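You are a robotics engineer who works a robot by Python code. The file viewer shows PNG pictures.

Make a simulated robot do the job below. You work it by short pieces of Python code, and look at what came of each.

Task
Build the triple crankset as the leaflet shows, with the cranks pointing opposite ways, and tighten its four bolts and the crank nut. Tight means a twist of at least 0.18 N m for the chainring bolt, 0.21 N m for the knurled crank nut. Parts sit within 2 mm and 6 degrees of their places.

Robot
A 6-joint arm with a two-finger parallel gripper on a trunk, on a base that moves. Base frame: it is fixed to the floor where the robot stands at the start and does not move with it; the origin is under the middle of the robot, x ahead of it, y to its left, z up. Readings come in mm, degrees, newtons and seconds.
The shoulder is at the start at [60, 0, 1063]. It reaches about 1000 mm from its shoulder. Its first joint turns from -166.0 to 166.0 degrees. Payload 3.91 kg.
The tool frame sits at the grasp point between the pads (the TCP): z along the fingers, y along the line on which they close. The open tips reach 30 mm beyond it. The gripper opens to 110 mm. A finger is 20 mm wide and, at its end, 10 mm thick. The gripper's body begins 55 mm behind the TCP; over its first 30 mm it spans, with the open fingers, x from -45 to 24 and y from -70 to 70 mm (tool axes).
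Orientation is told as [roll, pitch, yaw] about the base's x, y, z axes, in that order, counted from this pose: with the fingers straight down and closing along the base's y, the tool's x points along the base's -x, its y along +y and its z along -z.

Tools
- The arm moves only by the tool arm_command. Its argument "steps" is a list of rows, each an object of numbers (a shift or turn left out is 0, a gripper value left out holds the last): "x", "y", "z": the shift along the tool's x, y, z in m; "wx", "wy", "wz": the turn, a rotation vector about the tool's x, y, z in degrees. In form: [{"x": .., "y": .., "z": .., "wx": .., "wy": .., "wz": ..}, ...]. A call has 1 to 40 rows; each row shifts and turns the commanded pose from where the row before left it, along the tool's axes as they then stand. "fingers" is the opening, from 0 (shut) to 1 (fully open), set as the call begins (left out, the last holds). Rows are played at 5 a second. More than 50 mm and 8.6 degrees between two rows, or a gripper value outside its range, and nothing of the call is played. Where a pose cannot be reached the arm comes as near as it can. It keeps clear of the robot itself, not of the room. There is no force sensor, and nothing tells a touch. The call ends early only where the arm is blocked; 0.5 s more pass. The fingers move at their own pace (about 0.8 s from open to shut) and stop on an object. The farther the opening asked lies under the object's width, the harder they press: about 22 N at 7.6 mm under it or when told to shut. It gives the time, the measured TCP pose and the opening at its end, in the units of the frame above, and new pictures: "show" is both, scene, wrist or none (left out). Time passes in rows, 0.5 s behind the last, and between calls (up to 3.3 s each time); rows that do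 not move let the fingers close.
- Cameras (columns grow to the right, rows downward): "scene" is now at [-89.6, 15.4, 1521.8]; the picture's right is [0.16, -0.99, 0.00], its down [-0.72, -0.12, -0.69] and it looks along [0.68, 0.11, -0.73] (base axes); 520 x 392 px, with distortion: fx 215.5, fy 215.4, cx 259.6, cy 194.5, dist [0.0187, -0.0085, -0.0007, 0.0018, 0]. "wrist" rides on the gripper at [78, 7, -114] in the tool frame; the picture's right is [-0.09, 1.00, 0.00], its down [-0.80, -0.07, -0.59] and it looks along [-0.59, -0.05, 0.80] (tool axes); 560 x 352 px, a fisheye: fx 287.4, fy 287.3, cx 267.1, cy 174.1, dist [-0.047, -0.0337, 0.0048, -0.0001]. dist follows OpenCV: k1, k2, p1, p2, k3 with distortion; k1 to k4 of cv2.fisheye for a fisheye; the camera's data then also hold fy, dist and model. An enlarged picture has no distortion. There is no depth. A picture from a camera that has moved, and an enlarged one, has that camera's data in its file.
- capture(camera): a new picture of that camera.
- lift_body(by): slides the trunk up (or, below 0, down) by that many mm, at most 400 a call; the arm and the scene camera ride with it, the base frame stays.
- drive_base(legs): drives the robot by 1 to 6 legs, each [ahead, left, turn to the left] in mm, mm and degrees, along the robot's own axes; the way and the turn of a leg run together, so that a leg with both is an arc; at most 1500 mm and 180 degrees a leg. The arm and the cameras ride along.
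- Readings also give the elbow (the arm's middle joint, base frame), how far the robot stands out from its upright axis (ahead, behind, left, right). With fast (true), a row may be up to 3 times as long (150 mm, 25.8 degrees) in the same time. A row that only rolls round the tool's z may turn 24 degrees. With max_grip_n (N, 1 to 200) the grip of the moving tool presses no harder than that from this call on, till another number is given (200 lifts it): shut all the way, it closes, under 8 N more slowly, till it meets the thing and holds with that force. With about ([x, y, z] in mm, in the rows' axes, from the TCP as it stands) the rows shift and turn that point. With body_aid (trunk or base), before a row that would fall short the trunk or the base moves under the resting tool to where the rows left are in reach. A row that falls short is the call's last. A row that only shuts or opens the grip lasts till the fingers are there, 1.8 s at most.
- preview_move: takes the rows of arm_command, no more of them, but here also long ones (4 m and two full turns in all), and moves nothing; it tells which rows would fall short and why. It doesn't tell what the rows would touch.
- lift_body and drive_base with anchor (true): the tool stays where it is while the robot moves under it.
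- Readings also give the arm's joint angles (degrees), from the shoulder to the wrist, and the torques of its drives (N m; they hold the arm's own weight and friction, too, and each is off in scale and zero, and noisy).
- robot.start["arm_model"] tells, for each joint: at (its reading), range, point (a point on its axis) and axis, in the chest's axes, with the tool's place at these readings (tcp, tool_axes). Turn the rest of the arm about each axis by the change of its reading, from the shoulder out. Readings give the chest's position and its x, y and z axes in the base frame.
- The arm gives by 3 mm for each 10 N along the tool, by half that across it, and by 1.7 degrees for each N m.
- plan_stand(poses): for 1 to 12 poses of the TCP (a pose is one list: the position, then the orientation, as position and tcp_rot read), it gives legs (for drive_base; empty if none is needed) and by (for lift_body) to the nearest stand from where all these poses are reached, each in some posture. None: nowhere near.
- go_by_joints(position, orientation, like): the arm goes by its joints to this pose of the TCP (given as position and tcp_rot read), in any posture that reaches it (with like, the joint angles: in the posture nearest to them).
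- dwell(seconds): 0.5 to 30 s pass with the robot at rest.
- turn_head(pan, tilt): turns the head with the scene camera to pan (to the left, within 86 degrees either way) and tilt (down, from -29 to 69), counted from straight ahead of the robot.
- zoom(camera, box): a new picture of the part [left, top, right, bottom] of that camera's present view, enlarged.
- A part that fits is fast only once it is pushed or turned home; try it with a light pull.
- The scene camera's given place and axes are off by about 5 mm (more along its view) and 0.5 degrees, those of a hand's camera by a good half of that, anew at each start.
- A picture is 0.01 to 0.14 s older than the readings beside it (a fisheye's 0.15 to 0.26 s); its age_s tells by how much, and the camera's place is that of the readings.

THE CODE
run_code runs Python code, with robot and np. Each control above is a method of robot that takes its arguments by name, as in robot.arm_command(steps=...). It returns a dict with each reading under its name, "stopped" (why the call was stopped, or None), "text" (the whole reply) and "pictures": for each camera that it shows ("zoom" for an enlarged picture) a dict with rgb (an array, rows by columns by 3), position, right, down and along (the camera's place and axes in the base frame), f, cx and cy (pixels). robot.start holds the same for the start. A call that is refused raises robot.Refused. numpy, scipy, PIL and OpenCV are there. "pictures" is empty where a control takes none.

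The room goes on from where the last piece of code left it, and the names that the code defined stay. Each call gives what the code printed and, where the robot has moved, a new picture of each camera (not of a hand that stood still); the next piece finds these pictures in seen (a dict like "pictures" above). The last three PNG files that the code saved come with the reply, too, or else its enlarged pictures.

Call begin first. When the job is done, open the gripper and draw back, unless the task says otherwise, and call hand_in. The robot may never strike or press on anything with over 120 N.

Request:
begin()

```text
The code runs in /workdir/runs/start0.
clock: 0.0
position: [79.7, 448.8, 1236.8]
tcp_rot: [-0.1, -0.1, -0.1]
finger_gap: 109.7
joint angles: [-95.8, 17.6, 0.0, 71.8, 0.0, 90.6, 95.8]
joint torques: [-0.66, -13.41, 0.34, -9.95, -0.66, -0.05, -0.11]
elbow: [49.6, 81.0, 1486.0]
trunk travel left (down, up): [-478.0, 62.0]
robot x, y, heading: [1.3, -0.4, 0.1]
stands out: [280.0, 280.0, 519.0, 280.0]
chest position: [-0.1, 1.6, 1063.6]
chest axes: [[1.0, 0.0, 0.0006], [0.0, 1.0, -0.0013], [-0.0006, 0.0013, 1.0]]
head pan, tilt: [9.4, 46.7]
at 0 s; pictures: scene, wrist
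```

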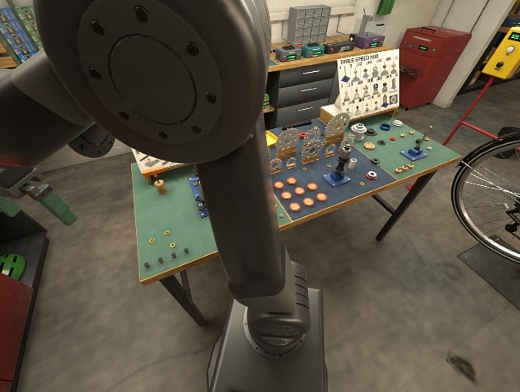

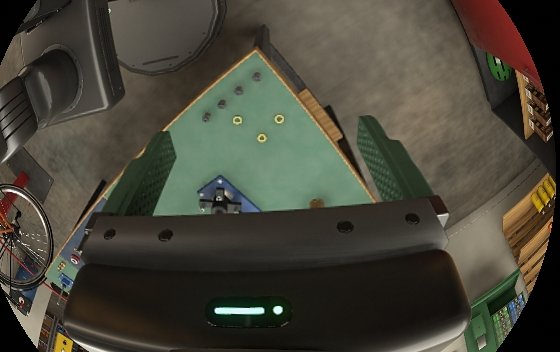

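```python
import pprint
s=robot.start
for k,v in s.items():
    if k!='pictures': print(k, v)
for k,p in s['pictures'].items():
    print(k,{a:b for a,b in p.items() if a!='rgb'})
from PIL import Image
r=robot.zoom(camera='scene',box=[250,90,470,255])
r=robot.zoom(camera='scene',box=[110,140,260,290])
```

```text
stopped None
text clock: 0.0
position: [79.7, 448.8, 1236.8]
tcp_rot: [-0.1, -0.1, -0.1]
finger_gap: 109.7
joint angles: [-95.8, 17.6, 0.0, 71.8, 0.0, 90.6, 95.8]
joint torques: [-0.66, -13.41, 0.34, -9.95, -0.66, -0.05, -0.11]
elbow: [49.6, 81.0, 1486.0]
trunk travel left (down, up): [-478.0, 62.0]
robot x, y, heading: [1.3, -0.4, 0.1]
stands out: [280.0, 280.0, 519.0, 280.0]
chest position: [-0.1, 1.6, 1063.6]
chest axes: [[1.0, 0.0, 0.0006], [0.0, 1.0, -0.0013], [-0.0006, 0.0013, 1.0]]
head pan, tilt: [9.4, 46.7]
clock 0.0
position [79.7, 448.8, 1236.8]
tcp_rot [-0.1, -0.1, -0.1]
finger_gap 109.7
joint angles [-95.8, 17.6, 0.0, 71.8, 0.0, 90.6, 95.8]
joint torques [-0.66, -13.41, 0.34, -9.95, -0.66, -0.05, -0.11]
elbow [49.6, 81.0, 1486.0]
trunk travel left (down, up) [-478.0, 62.0]
robot x, y, heading [1.3, -0.4, 0.1]
stands out [280.0, 280.0, 519.0, 280.0]
chest position [-0.1, 1.6, 1063.6]
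chest axes [[1.0, 0.0, 0.0006], [0.0, 1.0, -0.0013], [-0.0006, 0.0013, 1.0]]
head pan, tilt [9.4, 46.7]
arm_model {'at': [-95.84, 17.57, 0.0, 71.8, -0.01, 90.62, 95.85], 'range': [[-164.0, 164.0], [-84.0, 118.0], [0.0, 0.0], [2.0, 152.0], [-164.0, 164.0], [-115.0, 115.0], [-172.0, 172.0]], 'point': [[60.5, -1.1, -179.9], [60.6, -1.3, 0.1], [56.7, 37.2, 123.1], [52.5, 79.8, 425.2], [40.6, 195.0, 376.6], [80.5, 445.2, 379.6], [80.4, 445.3, 309.6]], 'axis': [[-0.0006, 0.0013, -1.0], [-0.9948, -0.1018, 0.0004], [0.0, 0.0, 0.0], [-0.9948, -0.1018, 0.0004], [-0.1018, 0.9947, 0.0123], [-0.9948, -0.1018, 0.0003], [-0.0005, 0.0015, -1.0]], 'slides': [False, False, False, False, False, False, False], 'tcp': [80.4, 445.5, 174.6], 'tool_axes': [[-1.0, 0.0, 0.0005], [0.0, 1.0, 0.0015], [-0.0005, 0.0015, -1.0]]}
scene {'position': array([ -89.6,   15.4, 1521.8]), 'right': array([ 0.1641, -0.9864,  0.0013]), 'down': array([-0.7179, -0.1204, -0.6857]), 'along': array([ 0.6766,  0.1116, -0.7279]), 'f': 215.5, 'cx': 259.6, 'cy': 194.5, 'fy': 215.4, 'dist': array([ 0.0187, -0.0085, -0.0007,  0.0018,  0.    ]), 'model': 'radial', 'age_s': 0.034}
wrist {'position': array([   1.5,  456.3, 1349.6]), 'right': array([ 0.0906,  0.9959, -0.0029]), 'down': array([ 0.8   , -0.0711,  0.5958]), 'along': array([ 0.5932, -0.0563, -0.8032]), 'f': 287.4, 'cx': 267.1, 'cy': 174.1, 'fy': 287.3, 'dist': array([-0.047 , -0.0337,  0.0048, -0.0001]), 'model': 'fisheye', 'age_s': 0.209}
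at 0 s; pictures: 002_zoom.png, 003_zoom.png
```

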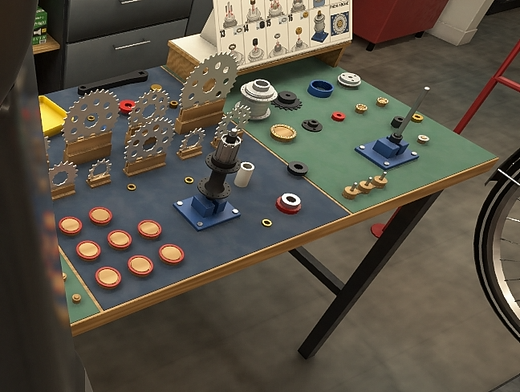

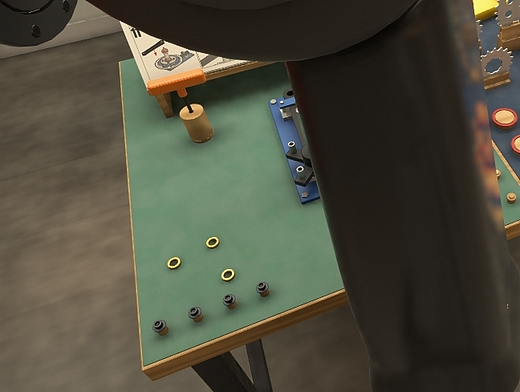

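```python
import cv2, numpy as np
from scipy.spatial.transform import Rotation as Rot
from PIL import Image, ImageDraw
np.set_printoptions(precision=2,suppress=True,linewidth=150)
R0=np.diag([-1.,1,-1])
def rpy2R(r): return Rot.from_euler('xyz',r,degrees=True).as_matrix()@R0
def R2rpy(R): return Rot.from_matrix(R@R0.T).as_euler('xyz',degrees=True)
def camR(p): 
    M=np.stack([p['right'],p['down'],p['along']],1).astype(float)
    u,_,vt=np.linalg.svd(M); return u@vt
def ray(p,uv):
    K=np.array([[p['f'],0,p['cx']],[0,p.get('fy',p['f']),p['cy']],[0,0,1.]])
    pts=np.array(uv,float).reshape(-1,1,2)
    m=p.get('model')
    if m=='fisheye': n=cv2.fisheye.undistortPoints(pts,K,np.array(p['dist'],float))
    elif m=='radial': n=cv2.undistortPoints(pts,K,np.array(p['dist'],float))
    else: n=(pts-[p['cx'],p['cy']])/[K[0,0],K[1,1]]
    n=n.reshape(-1,2); d=np.c_[n,np.ones(len(n))]@camR(p).T
    d/=np.linalg.norm(d,axis=1)[:,None]
    return d[0] if np.ndim(uv)==1 else d
def proj(p,X):
    X=np.array(X,float); one=X.ndim==1; X=X.reshape(-1,3)
    c=(X-p['position'])@camR(p)
    K=np.array([[p['f'],0,p['cx']],[0,p.get('fy',p['f']),p['cy']],[0,0,1.]])
    m=p.get('model')
    if m=='fisheye': uv=cv2.fisheye.projectPoints(c.reshape(-1,1,3),np.zeros(3),np.zeros(3),K,np.array(p['dist'],float))[0]
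    elif m=='radial': uv=cv2.projectPoints(c,np.zeros(3),np.zeros(3),K,np.array(p['dist'],float))[0]
    else: uv=c[:,:2]/c[:,2:]*[K[0,0],K[1,1]]+[p['cx'],p['cy']]
    uv=uv.reshape(-1,2); return uv[0] if one else uv
def onz(p,uv,z):
    d=ray(p,uv); o=np.array(p['position'],float)
    return o+d*((z-o[2])/d[...,2])[...,None] if d.ndim>1 else o+d*(z-o[2])/d[2]
def tri(obs):
    A=np.zeros((3,3));b=np.zeros(3)
    for p,uv in obs:
        d=ray(p,uv);M=np.eye(3)-np.outer(d,d);A+=M;b+=M@p['position']
    X=np.linalg.solve(A,b)
    return X,[np.round(np.linalg.norm(np.cross(X-p['position'],ray(p,uv))),2) for p,uv in obs]
S=robot.start['pictures']['scene'];W=robot.start['pictures']['wrist']
for a,b in [((152,240),(280,119)),((168,233),(262,138)),((173,245),(238,120)),((141,283),(259,48))]:
    print(tri([(S,a),(W,b)]))
for uv in [(141,283),(463,159),(395,115),(290,225),(137,160),(200,200),(160,187)]:
    print(uv,onz(S,uv,780))
print(r['pictures']['zoom'].keys())
```

```text
(array([245.53, 457.72, 851.89]), [np.float64(4.49), np.float64(4.49)])
(array([286.73, 418.82, 845.77]), [np.float64(3.46), np.float64(3.46)])
(array([240.25, 376.77, 850.33]), [np.float64(3.97), np.float64(3.97)])
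(array([106.81, 430.23, 828.42]), [np.float64(4.46), np.float64(4.46)])
(141, 283) [125.43 459.06 780.  ]
(463, 159) [1049.71 -931.78  780.  ]
(395, 115) [1529.29 -695.8   780.  ]
(290, 225) [448.38 -24.51 780.  ]
(137, 160) [746.13 842.43 780.  ]
(200, 200) [519.91 394.73 780.  ]
(160, 187) [568.89 616.55 780.  ]
dict_keys(['position', 'right', 'down', 'along', 'f', 'cx', 'cy', 'age_s', 'rgb'])
at 0 s; pictures: none, as the robot has not moved
```

```python
last=dict(robot.start)
def upd(r):
    global last
    last=r
    if r.get('stopped'): print('STOPPED:',r['stopped'])
    return r
def cur(): return np.array(last['position'],float), rpy2R(last['tcp_rot'])
def rows_between(p0,Ra,p1,Rb,step=40,ang=7):
    rv=Rot.from_matrix(Ra.T@Rb).as_rotvec()
    n=int(max(1,np.ceil(np.linalg.norm(p1-p0)/step),np.ceil(np.degrees(np.linalg.norm(rv))/ang)))
    rows=[];R=Ra.copy();dR=Rot.from_rotvec(rv/n).as_matrix();w=np.degrees(rv/n)
    for i in range(n):
        d=R.T@((p1-p0)/n)/1000
        rows.append(dict(x=float(d[0]),y=float(d[1]),z=float(d[2]),wx=float(w[0]),wy=float(w[1]),wz=float(w[2])))
        R=R@dR
    return rows
def st(): print('t',last['clock'],'pos',last['position'],'rot',last['tcp_rot'],'gap',last['finger_gap'],'J',last['joint angles'])
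def move(p=None,R=None,step=40,ang=7,**kw):
    p0,Ra=cur()
    p=p0 if p is None else np.array(p,float)
    R=Ra if R is None else (rpy2R(R) if np.ndim(R)==1 else R)
    rows=rows_between(p0,Ra,p,R,step,ang)
    while rows:
        r=upd(robot.arm_command(steps=rows[:40],**kw)); rows=rows[40:]
        if r.get('stopped'): break
    return r
p0,Ra=cur()
print(robot.preview_move(steps=rows_between(p0,Ra,np.array([330,420,1200.]),rpy2R([0,0,34])))['text'])
r=move([330,420,1200],[0,0,34]);print(r['text'])
```

```text
every row is in reach
clock: 2.6
position: [329.2, 418.4, 1203.0]
tcp_rot: [0.2, 0.2, 34.2]
finger_gap: 109.7
joint angles: [-64.7, 24.8, 0.0, 67.7, 0.3, 87.5, 30.6]
joint torques: [-0.85, -16.44, 0.38, -9.99, -0.66, 0.04, -0.07]
elbow: [118.0, 122.7, 1476.7]
joints allow a turn about the tool's z of: [140.0, -200.0]
trunk travel left (down, up): [-478.0, 62.0]
robot x, y, heading: [1.3, -0.4, 0.1]
stands out: [380.0, 280.0, 490.0, 280.0]
chest position: [-0.4, 1.5, 1063.4]
chest axes: [[1.0, 0.0, -0.0002], [0.0, 1.0, -0.0013], [0.0002, 0.0013, 1.0]]
head pan, tilt: [9.4, 46.7]
at 3 s; pictures: scene, wrist
```

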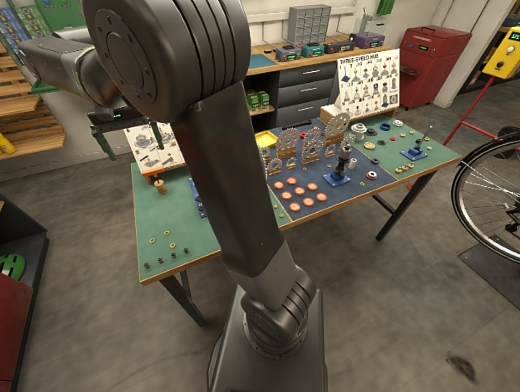

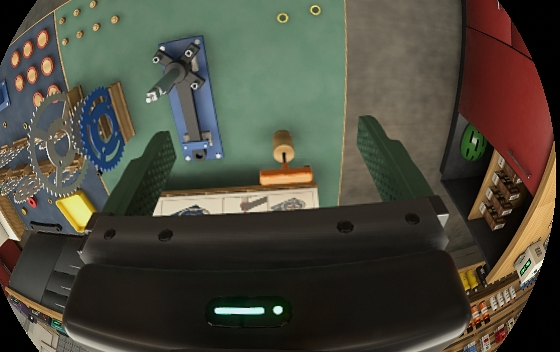

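```python
def save(img,name,scale=1,rot=False):
    im=Image.fromarray(img)
    if rot: im=im.rotate(180)
    if scale!=1: im=im.resize((int(im.width*scale),int(im.height*scale)),Image.LANCZOS)
    im.save(name)
W1=seen['wrist']
for uv in [(160,198),(318,187),(284,146),(172,78),(95,130),(50,140)]:
    print(uv,onz(W1,uv,845))
p0,Ra=cur()
print(robot.preview_move(steps=rows_between(p0,Ra,np.array([430,440,1180.]),rpy2R([0,-40,34])))['text'])
r=move([430,440,1180],[0,-40,34]);st()
```

```text
(160, 198) [740.04 369.06 845.  ]
(318, 187) [538.65 662.59 845.  ]
(284, 146) [487.81 547.11 845.  ]
(172, 78) [459.54 303.86 845.  ]
(95, 130) [636.74 175.41 845.  ]
(50, 140) [727.08  39.46 845.  ]
every row is in reach
t 4.9 pos [432.0, 438.1, 1175.8] rot [-0.1, -40.0, 33.9] gap 109.7 J [-61.5, 22.2, 0.0, 89.2, -30.8, 36.1, 47.6]
at 5 s; pictures: scene, wrist
```

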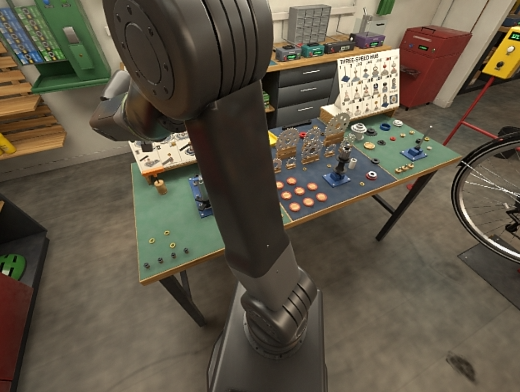

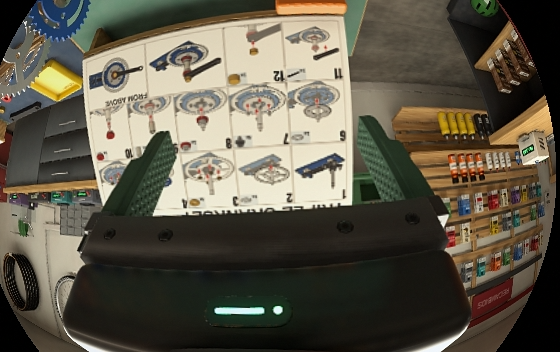

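```python
def zm(cam,box,name=None,scale=1):
    r=robot.zoom(camera=cam,box=[float(b) for b in box]);p=r['pictures']['zoom']
    if name: save(p['rgb'],name,scale,rot=(cam=='wrist'))
    return p
z=zm('wrist',[80,10,360,220],'a.png',2);print(z['rgb'].shape)
z=zm('wrist',[230,135,355,215],'b.png',2)
z=zm('wrist',[125,135,250,215],'c.png',2)
```

```text
(560, 560, 3)
at 5 s; pictures: a.png, b.png, c.png
```

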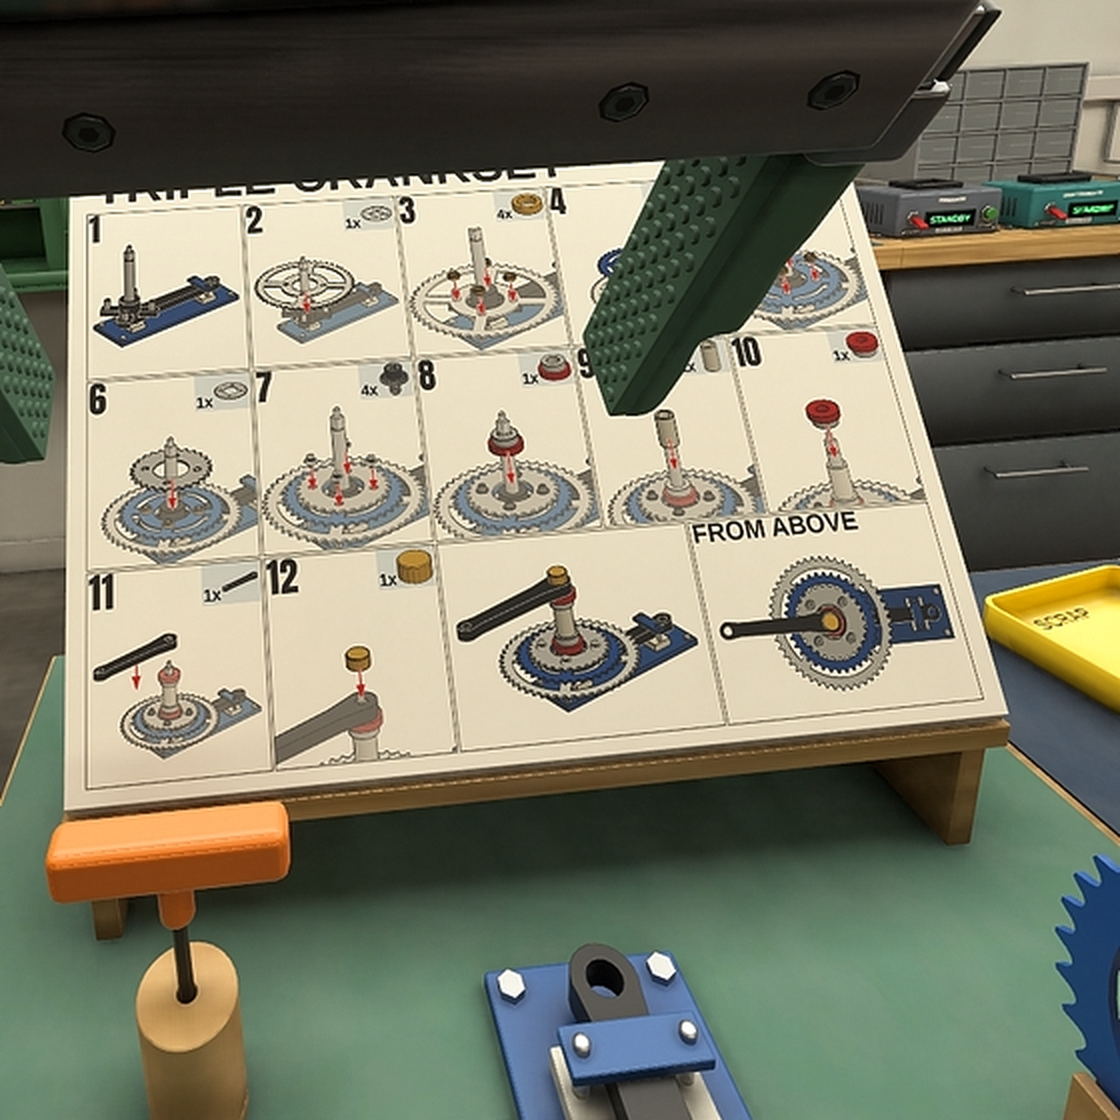

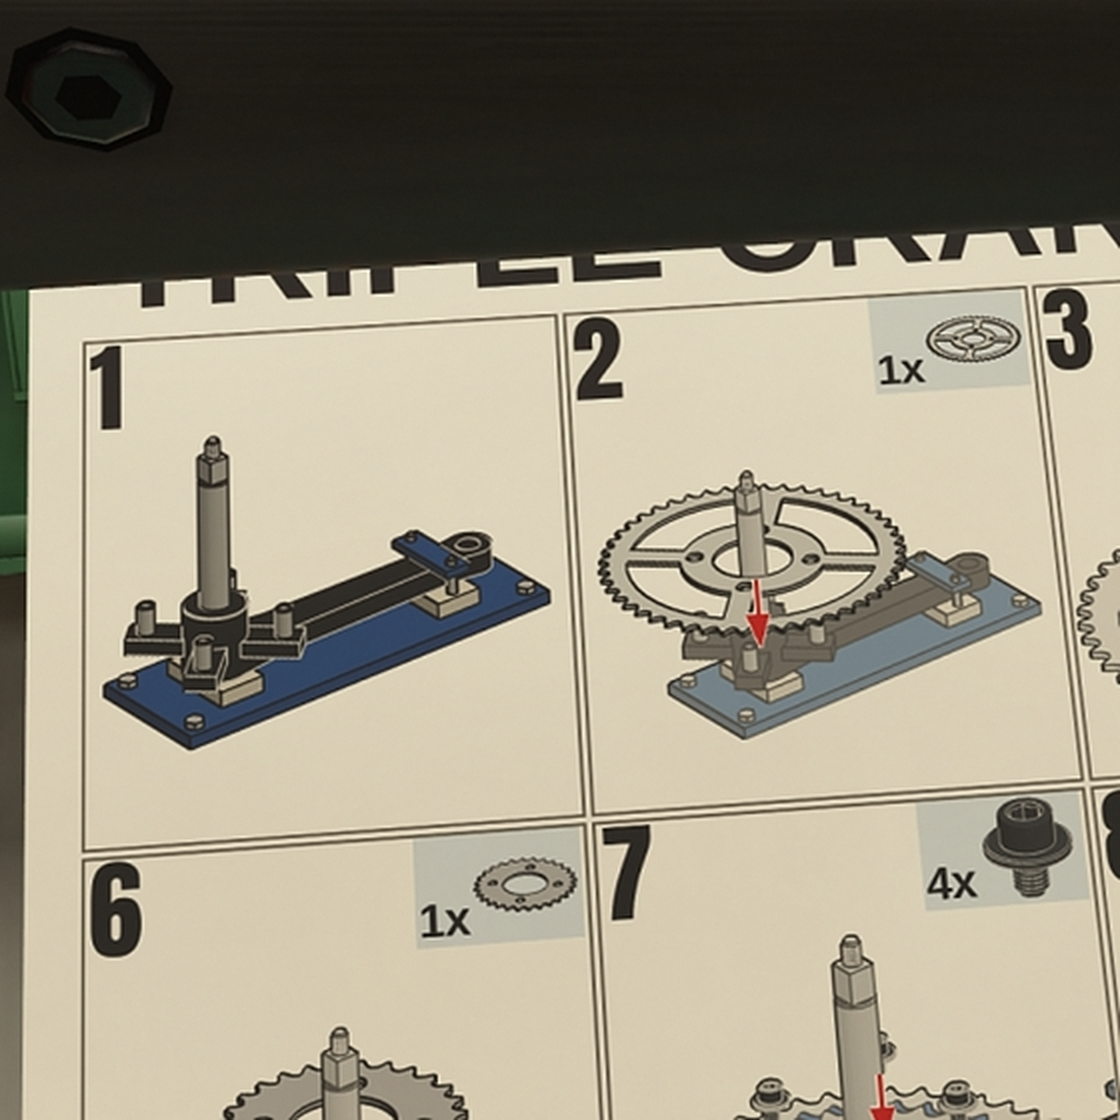

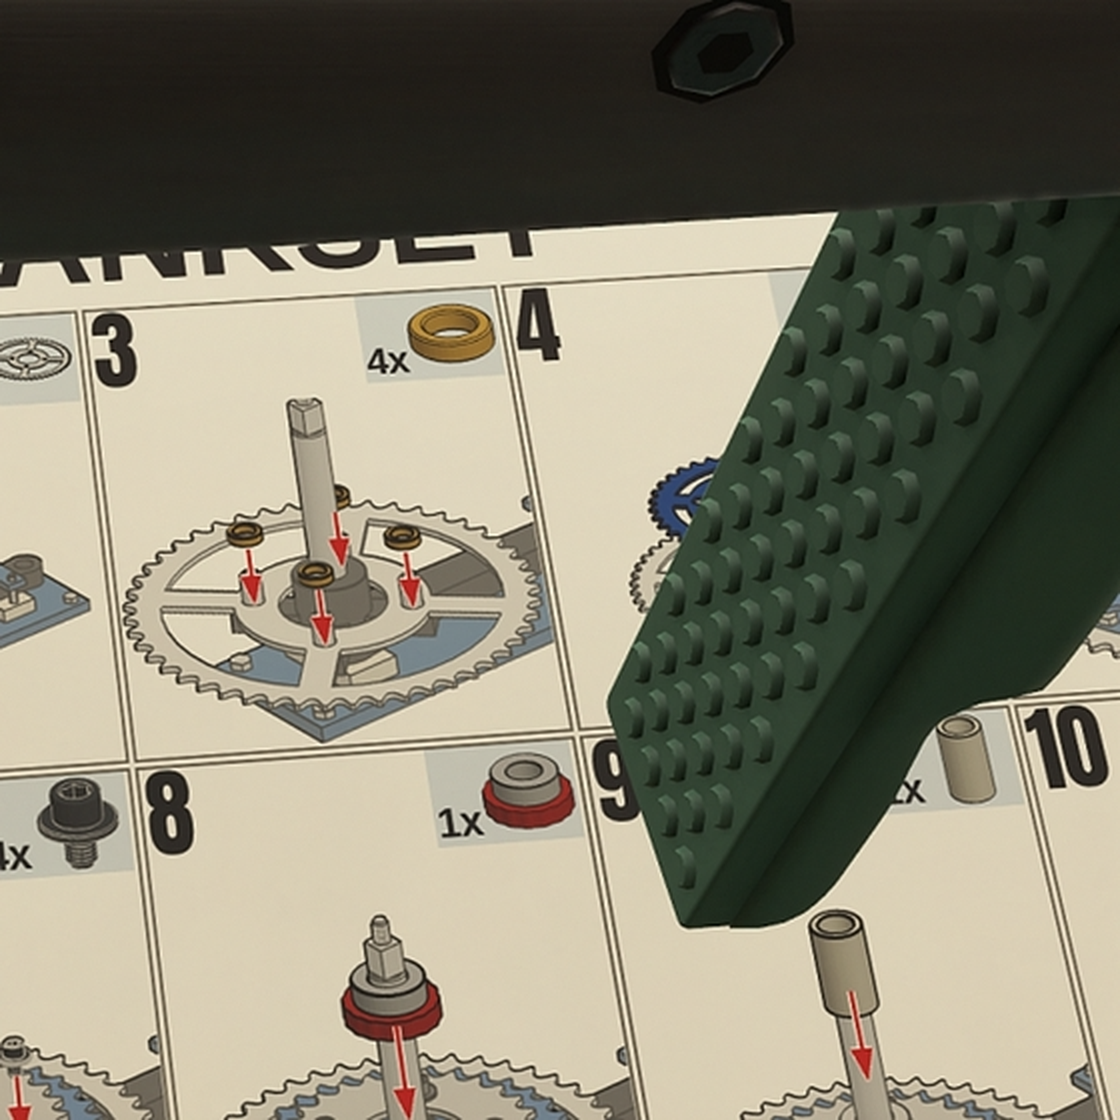

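```python
r=move([450,410,1185],[0,-52,22]);st()
```

```text
t 6.0 pos [447.7, 410.5, 1185.1] rot [0.1, -52.1, 21.8] gap 109.7 J [-59.4, 20.6, 0.0, 99.1, -65.1, 31.8, 86.6]
at 6 s; pictures: scene, wrist
```

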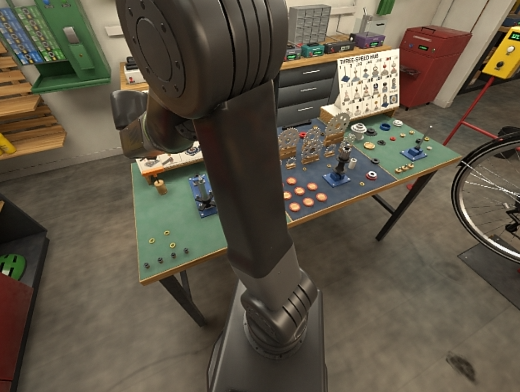

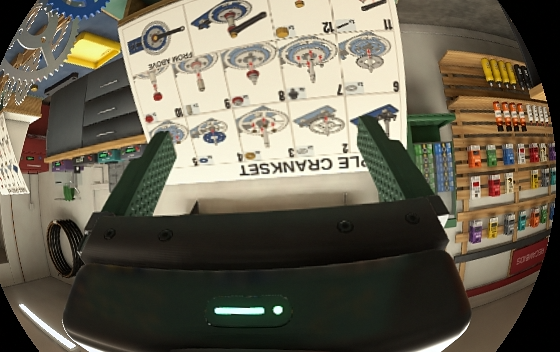

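```python
z=zm('wrist',[145,85,245,185],'a.png',2)
z=zm('wrist',[125,35,240,120],'b.png',2)
z=zm('wrist',[280,25,400,110],'c.png',2)
```

```text
at 6 s; pictures: a.png, b.png, c.png
```

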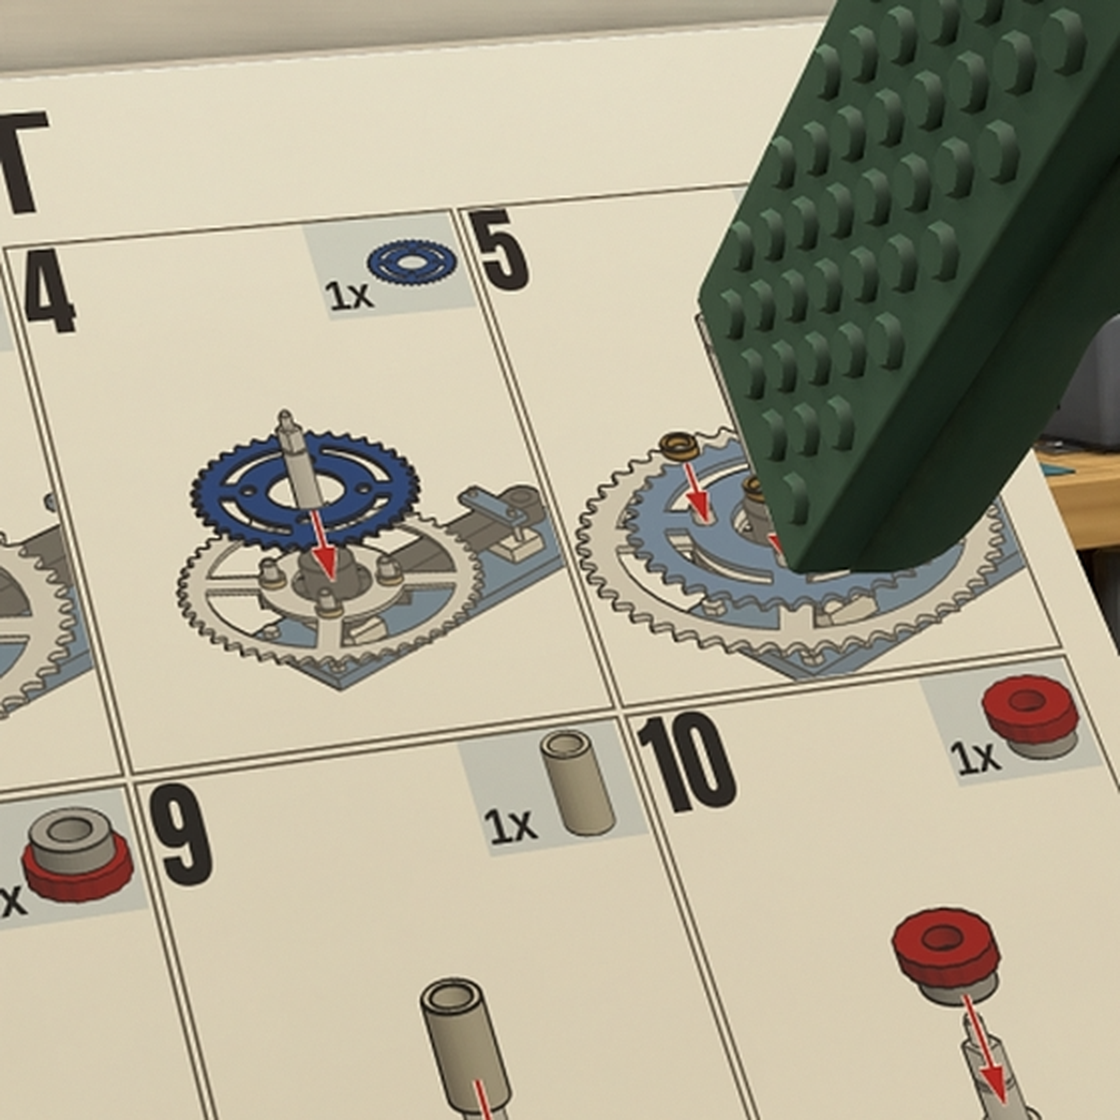

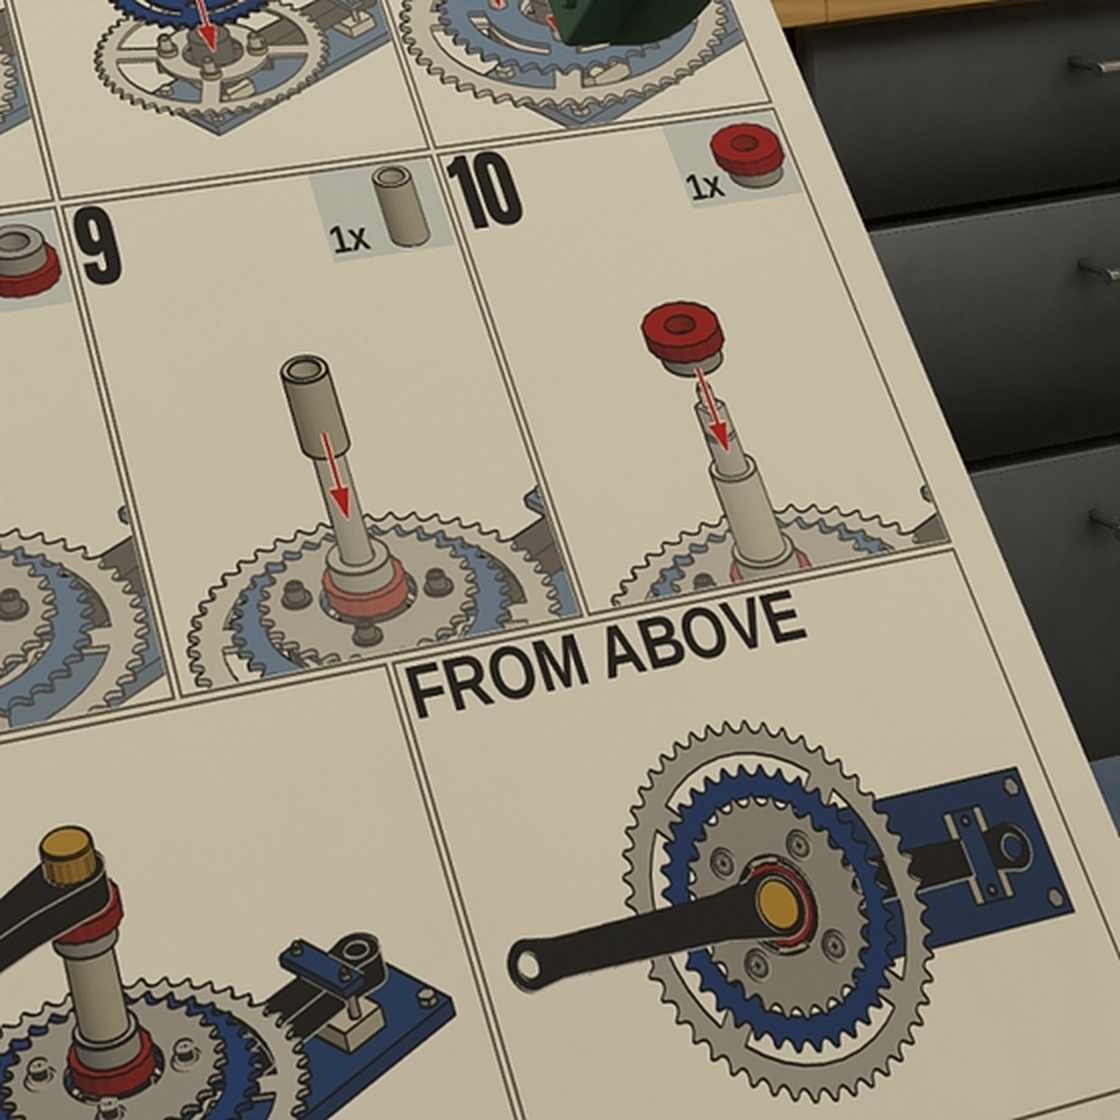

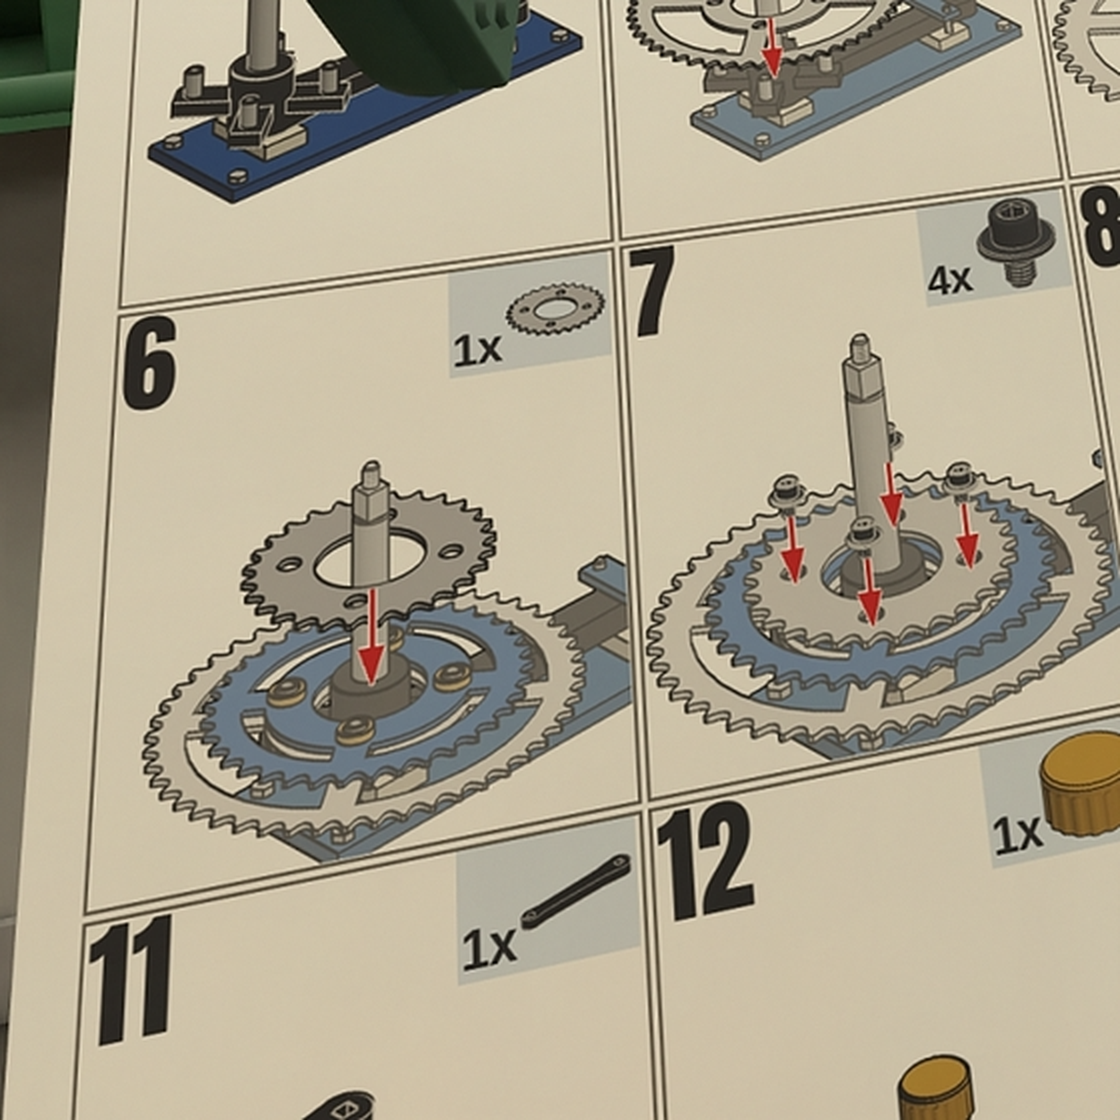

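```python
z=zm('wrist',[120,0,195,75],'a.png',2)
z=zm('wrist',[190,0,270,50],'b.png',2)
z=zm('wrist',[215,35,300,115],'c.png',2)
```

```text
at 6 s; pictures: a.png, b.png, c.png
```

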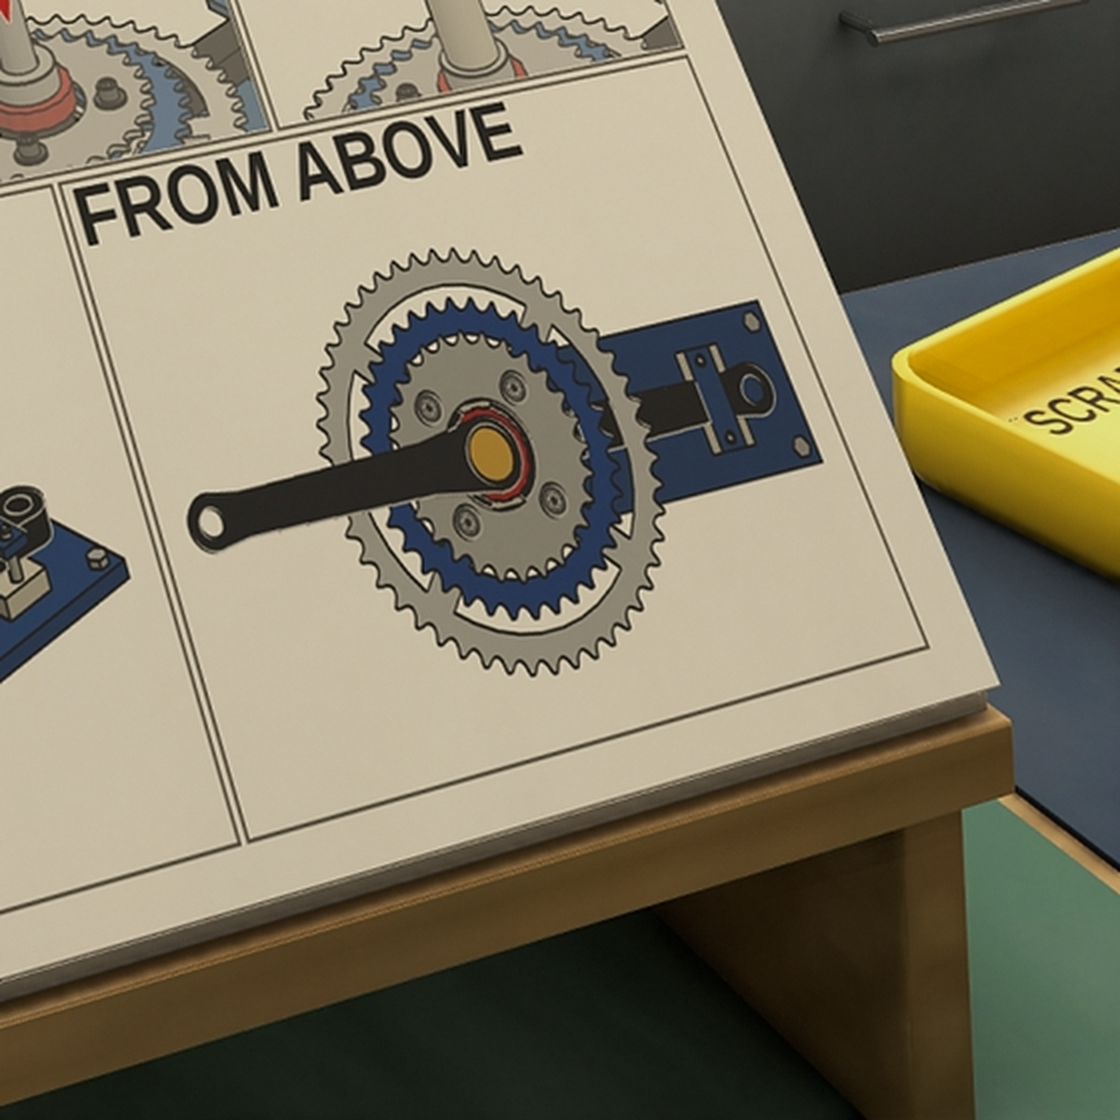

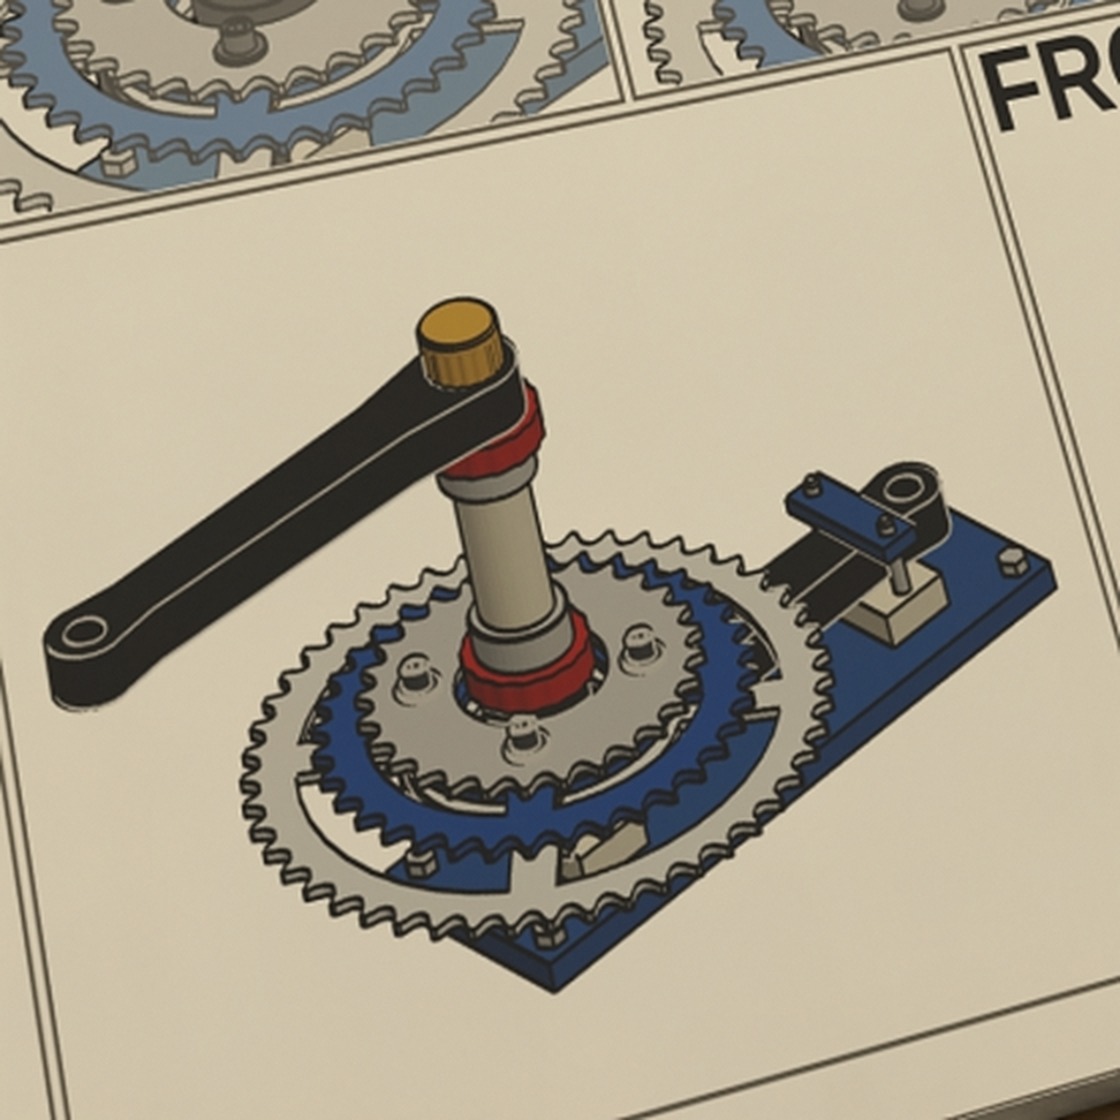

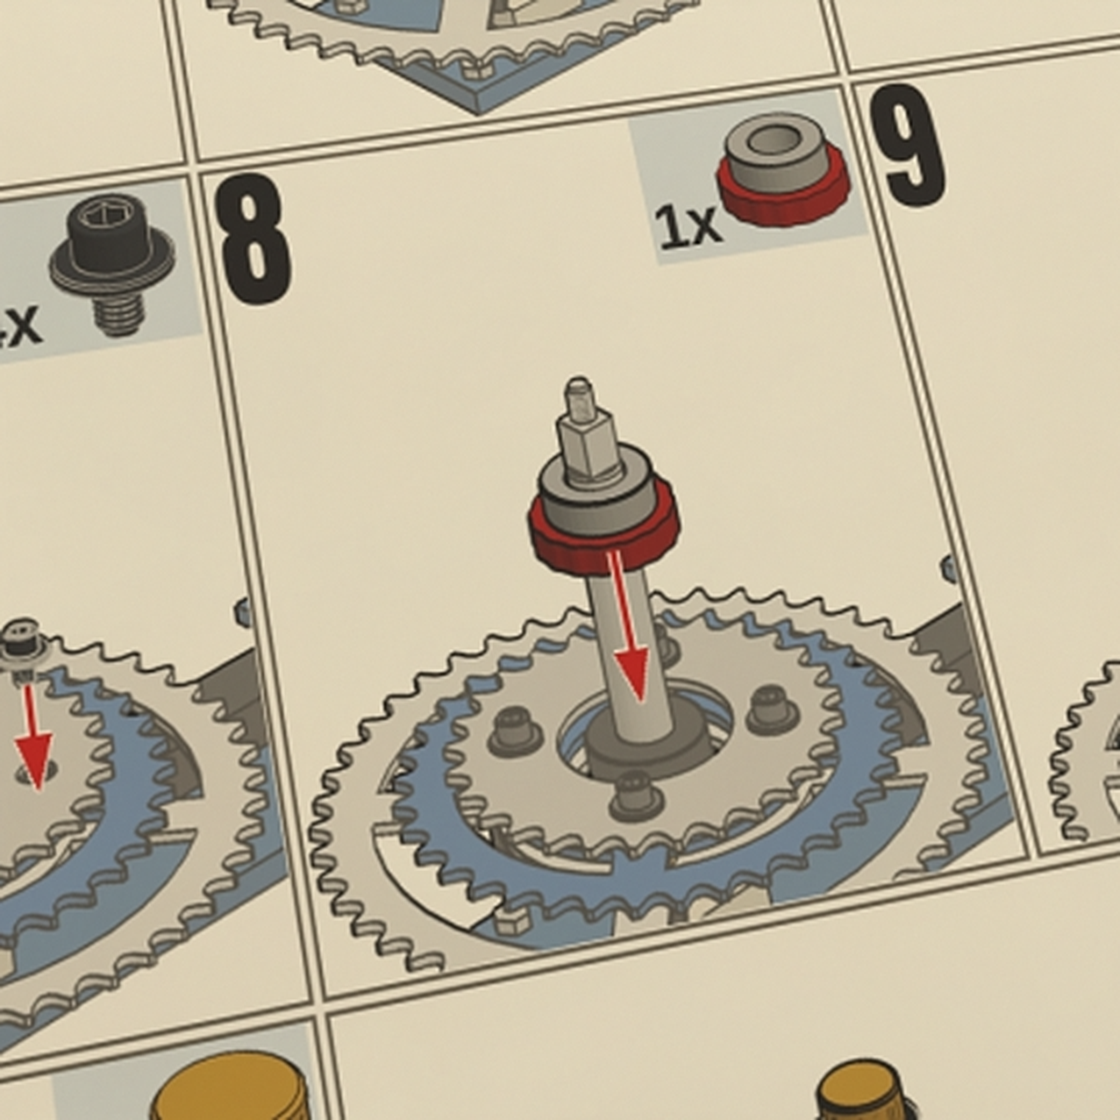

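```python
z=zm('wrist',[295,0,400,60],'a.png',2)
r=move([450,410,1185],[0,-52,12]);st()
z=zm('wrist',[180,70,270,160],'b.png',2)
```

```text
t 6.8 pos [450.8, 412.0, 1185.0] rot [0.0, -52.0, 12.2] gap 109.7 J [-62.1, 22.9, 0.0, 95.9, -64.0, 42.1, 92.9]
at 7 s; pictures: scene, wrist, a.png, b.png
```

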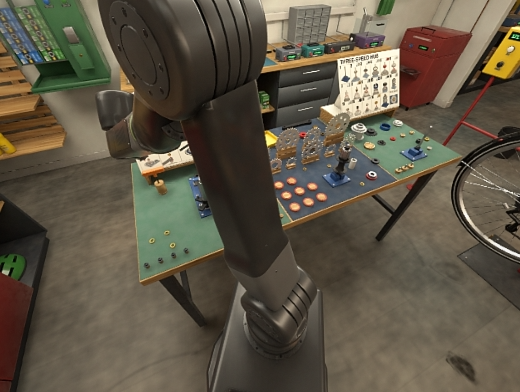

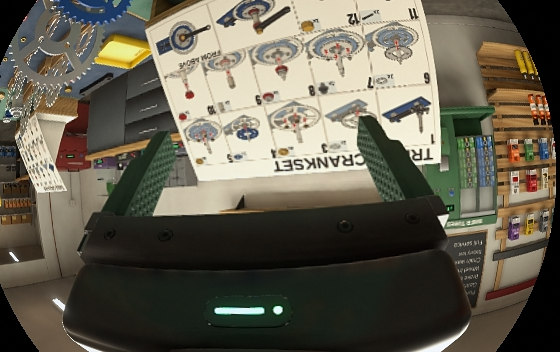

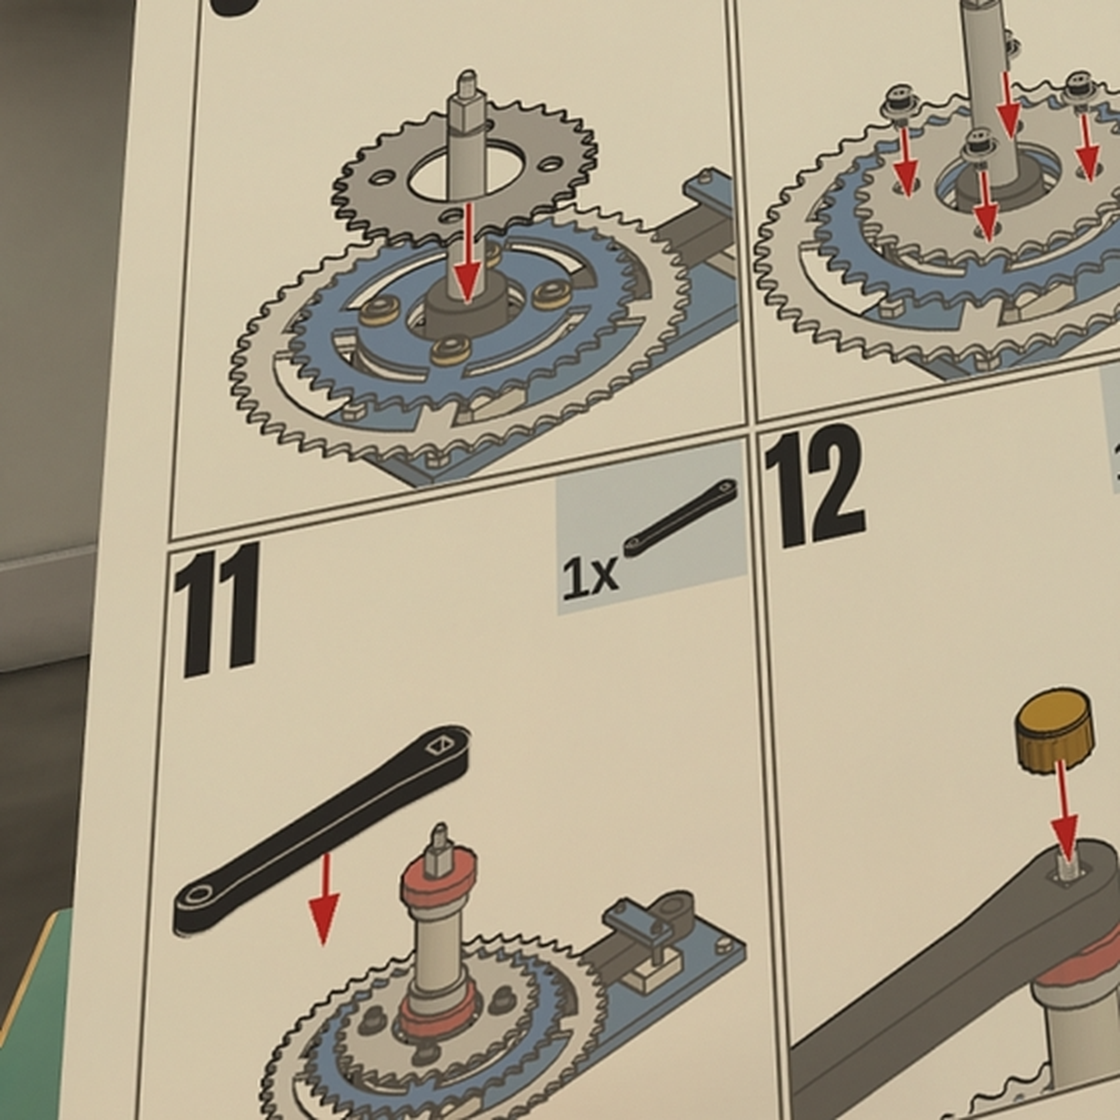

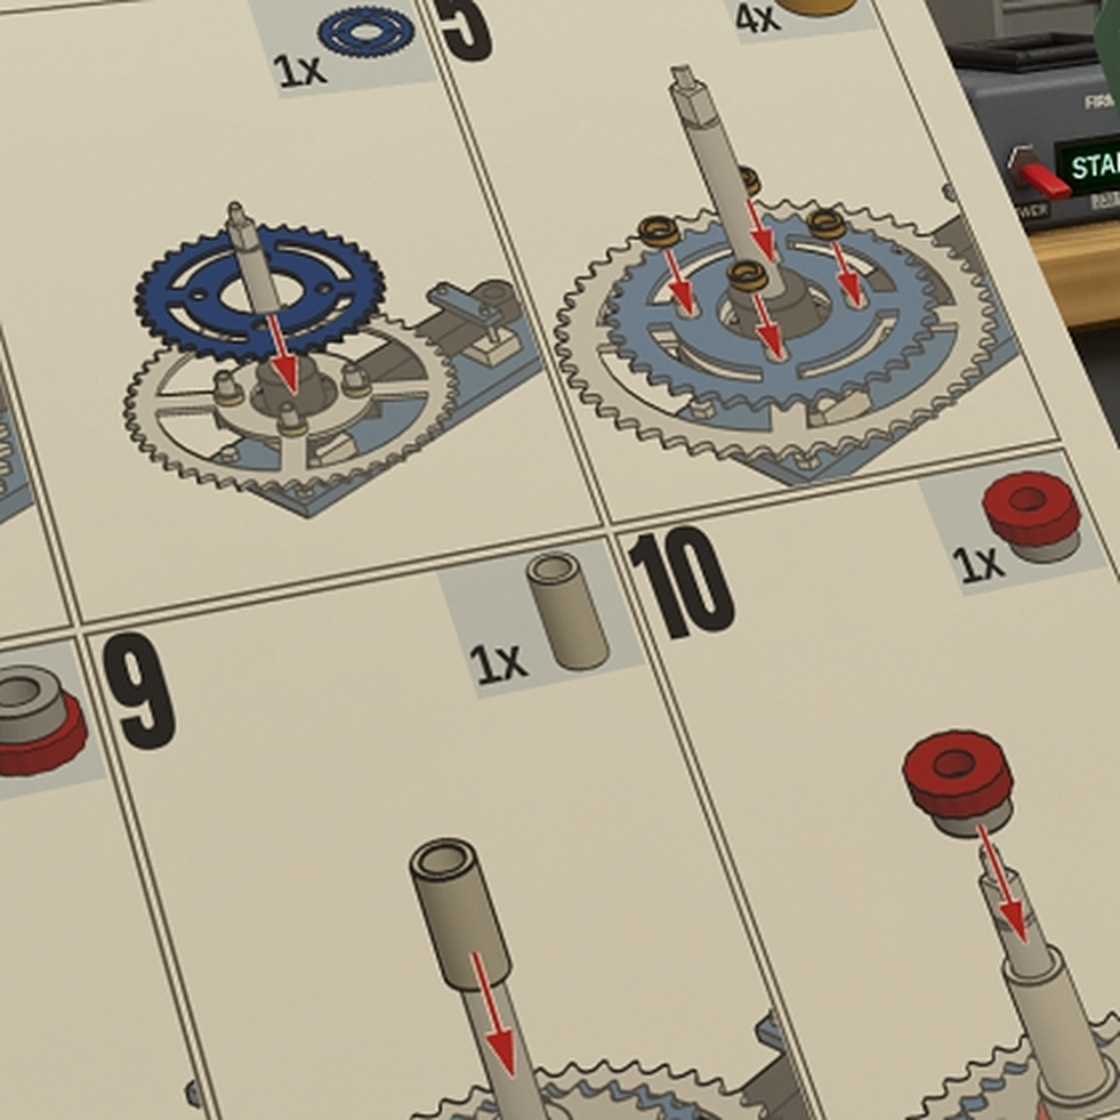

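```python
r=move([400,330,1230],[0,0,34]);st()
r=move([480,80,1230],[0,0,34]);st()
V1=robot.capture(camera='wrist')['pictures']['wrist']
z1=zm('wrist',[165,0,375,210],'a.png',2)
```

```text
t 9.1 pos [401.4, 328.4, 1231.0] rot [-0.2, 0.2, 34.0] gap 109.7 J [-51.9, 21.0, 0.0, 68.3, 0.0, 90.8, 17.9]
t 11.5 pos [480.9, 83.7, 1227.2] rot [0.1, 0.0, 33.9] gap 109.7 J [-20.0, 15.1, 0.0, 76.0, 0.1, 88.9, -13.9]
at 12 s; pictures: scene, wrist, a.png
```

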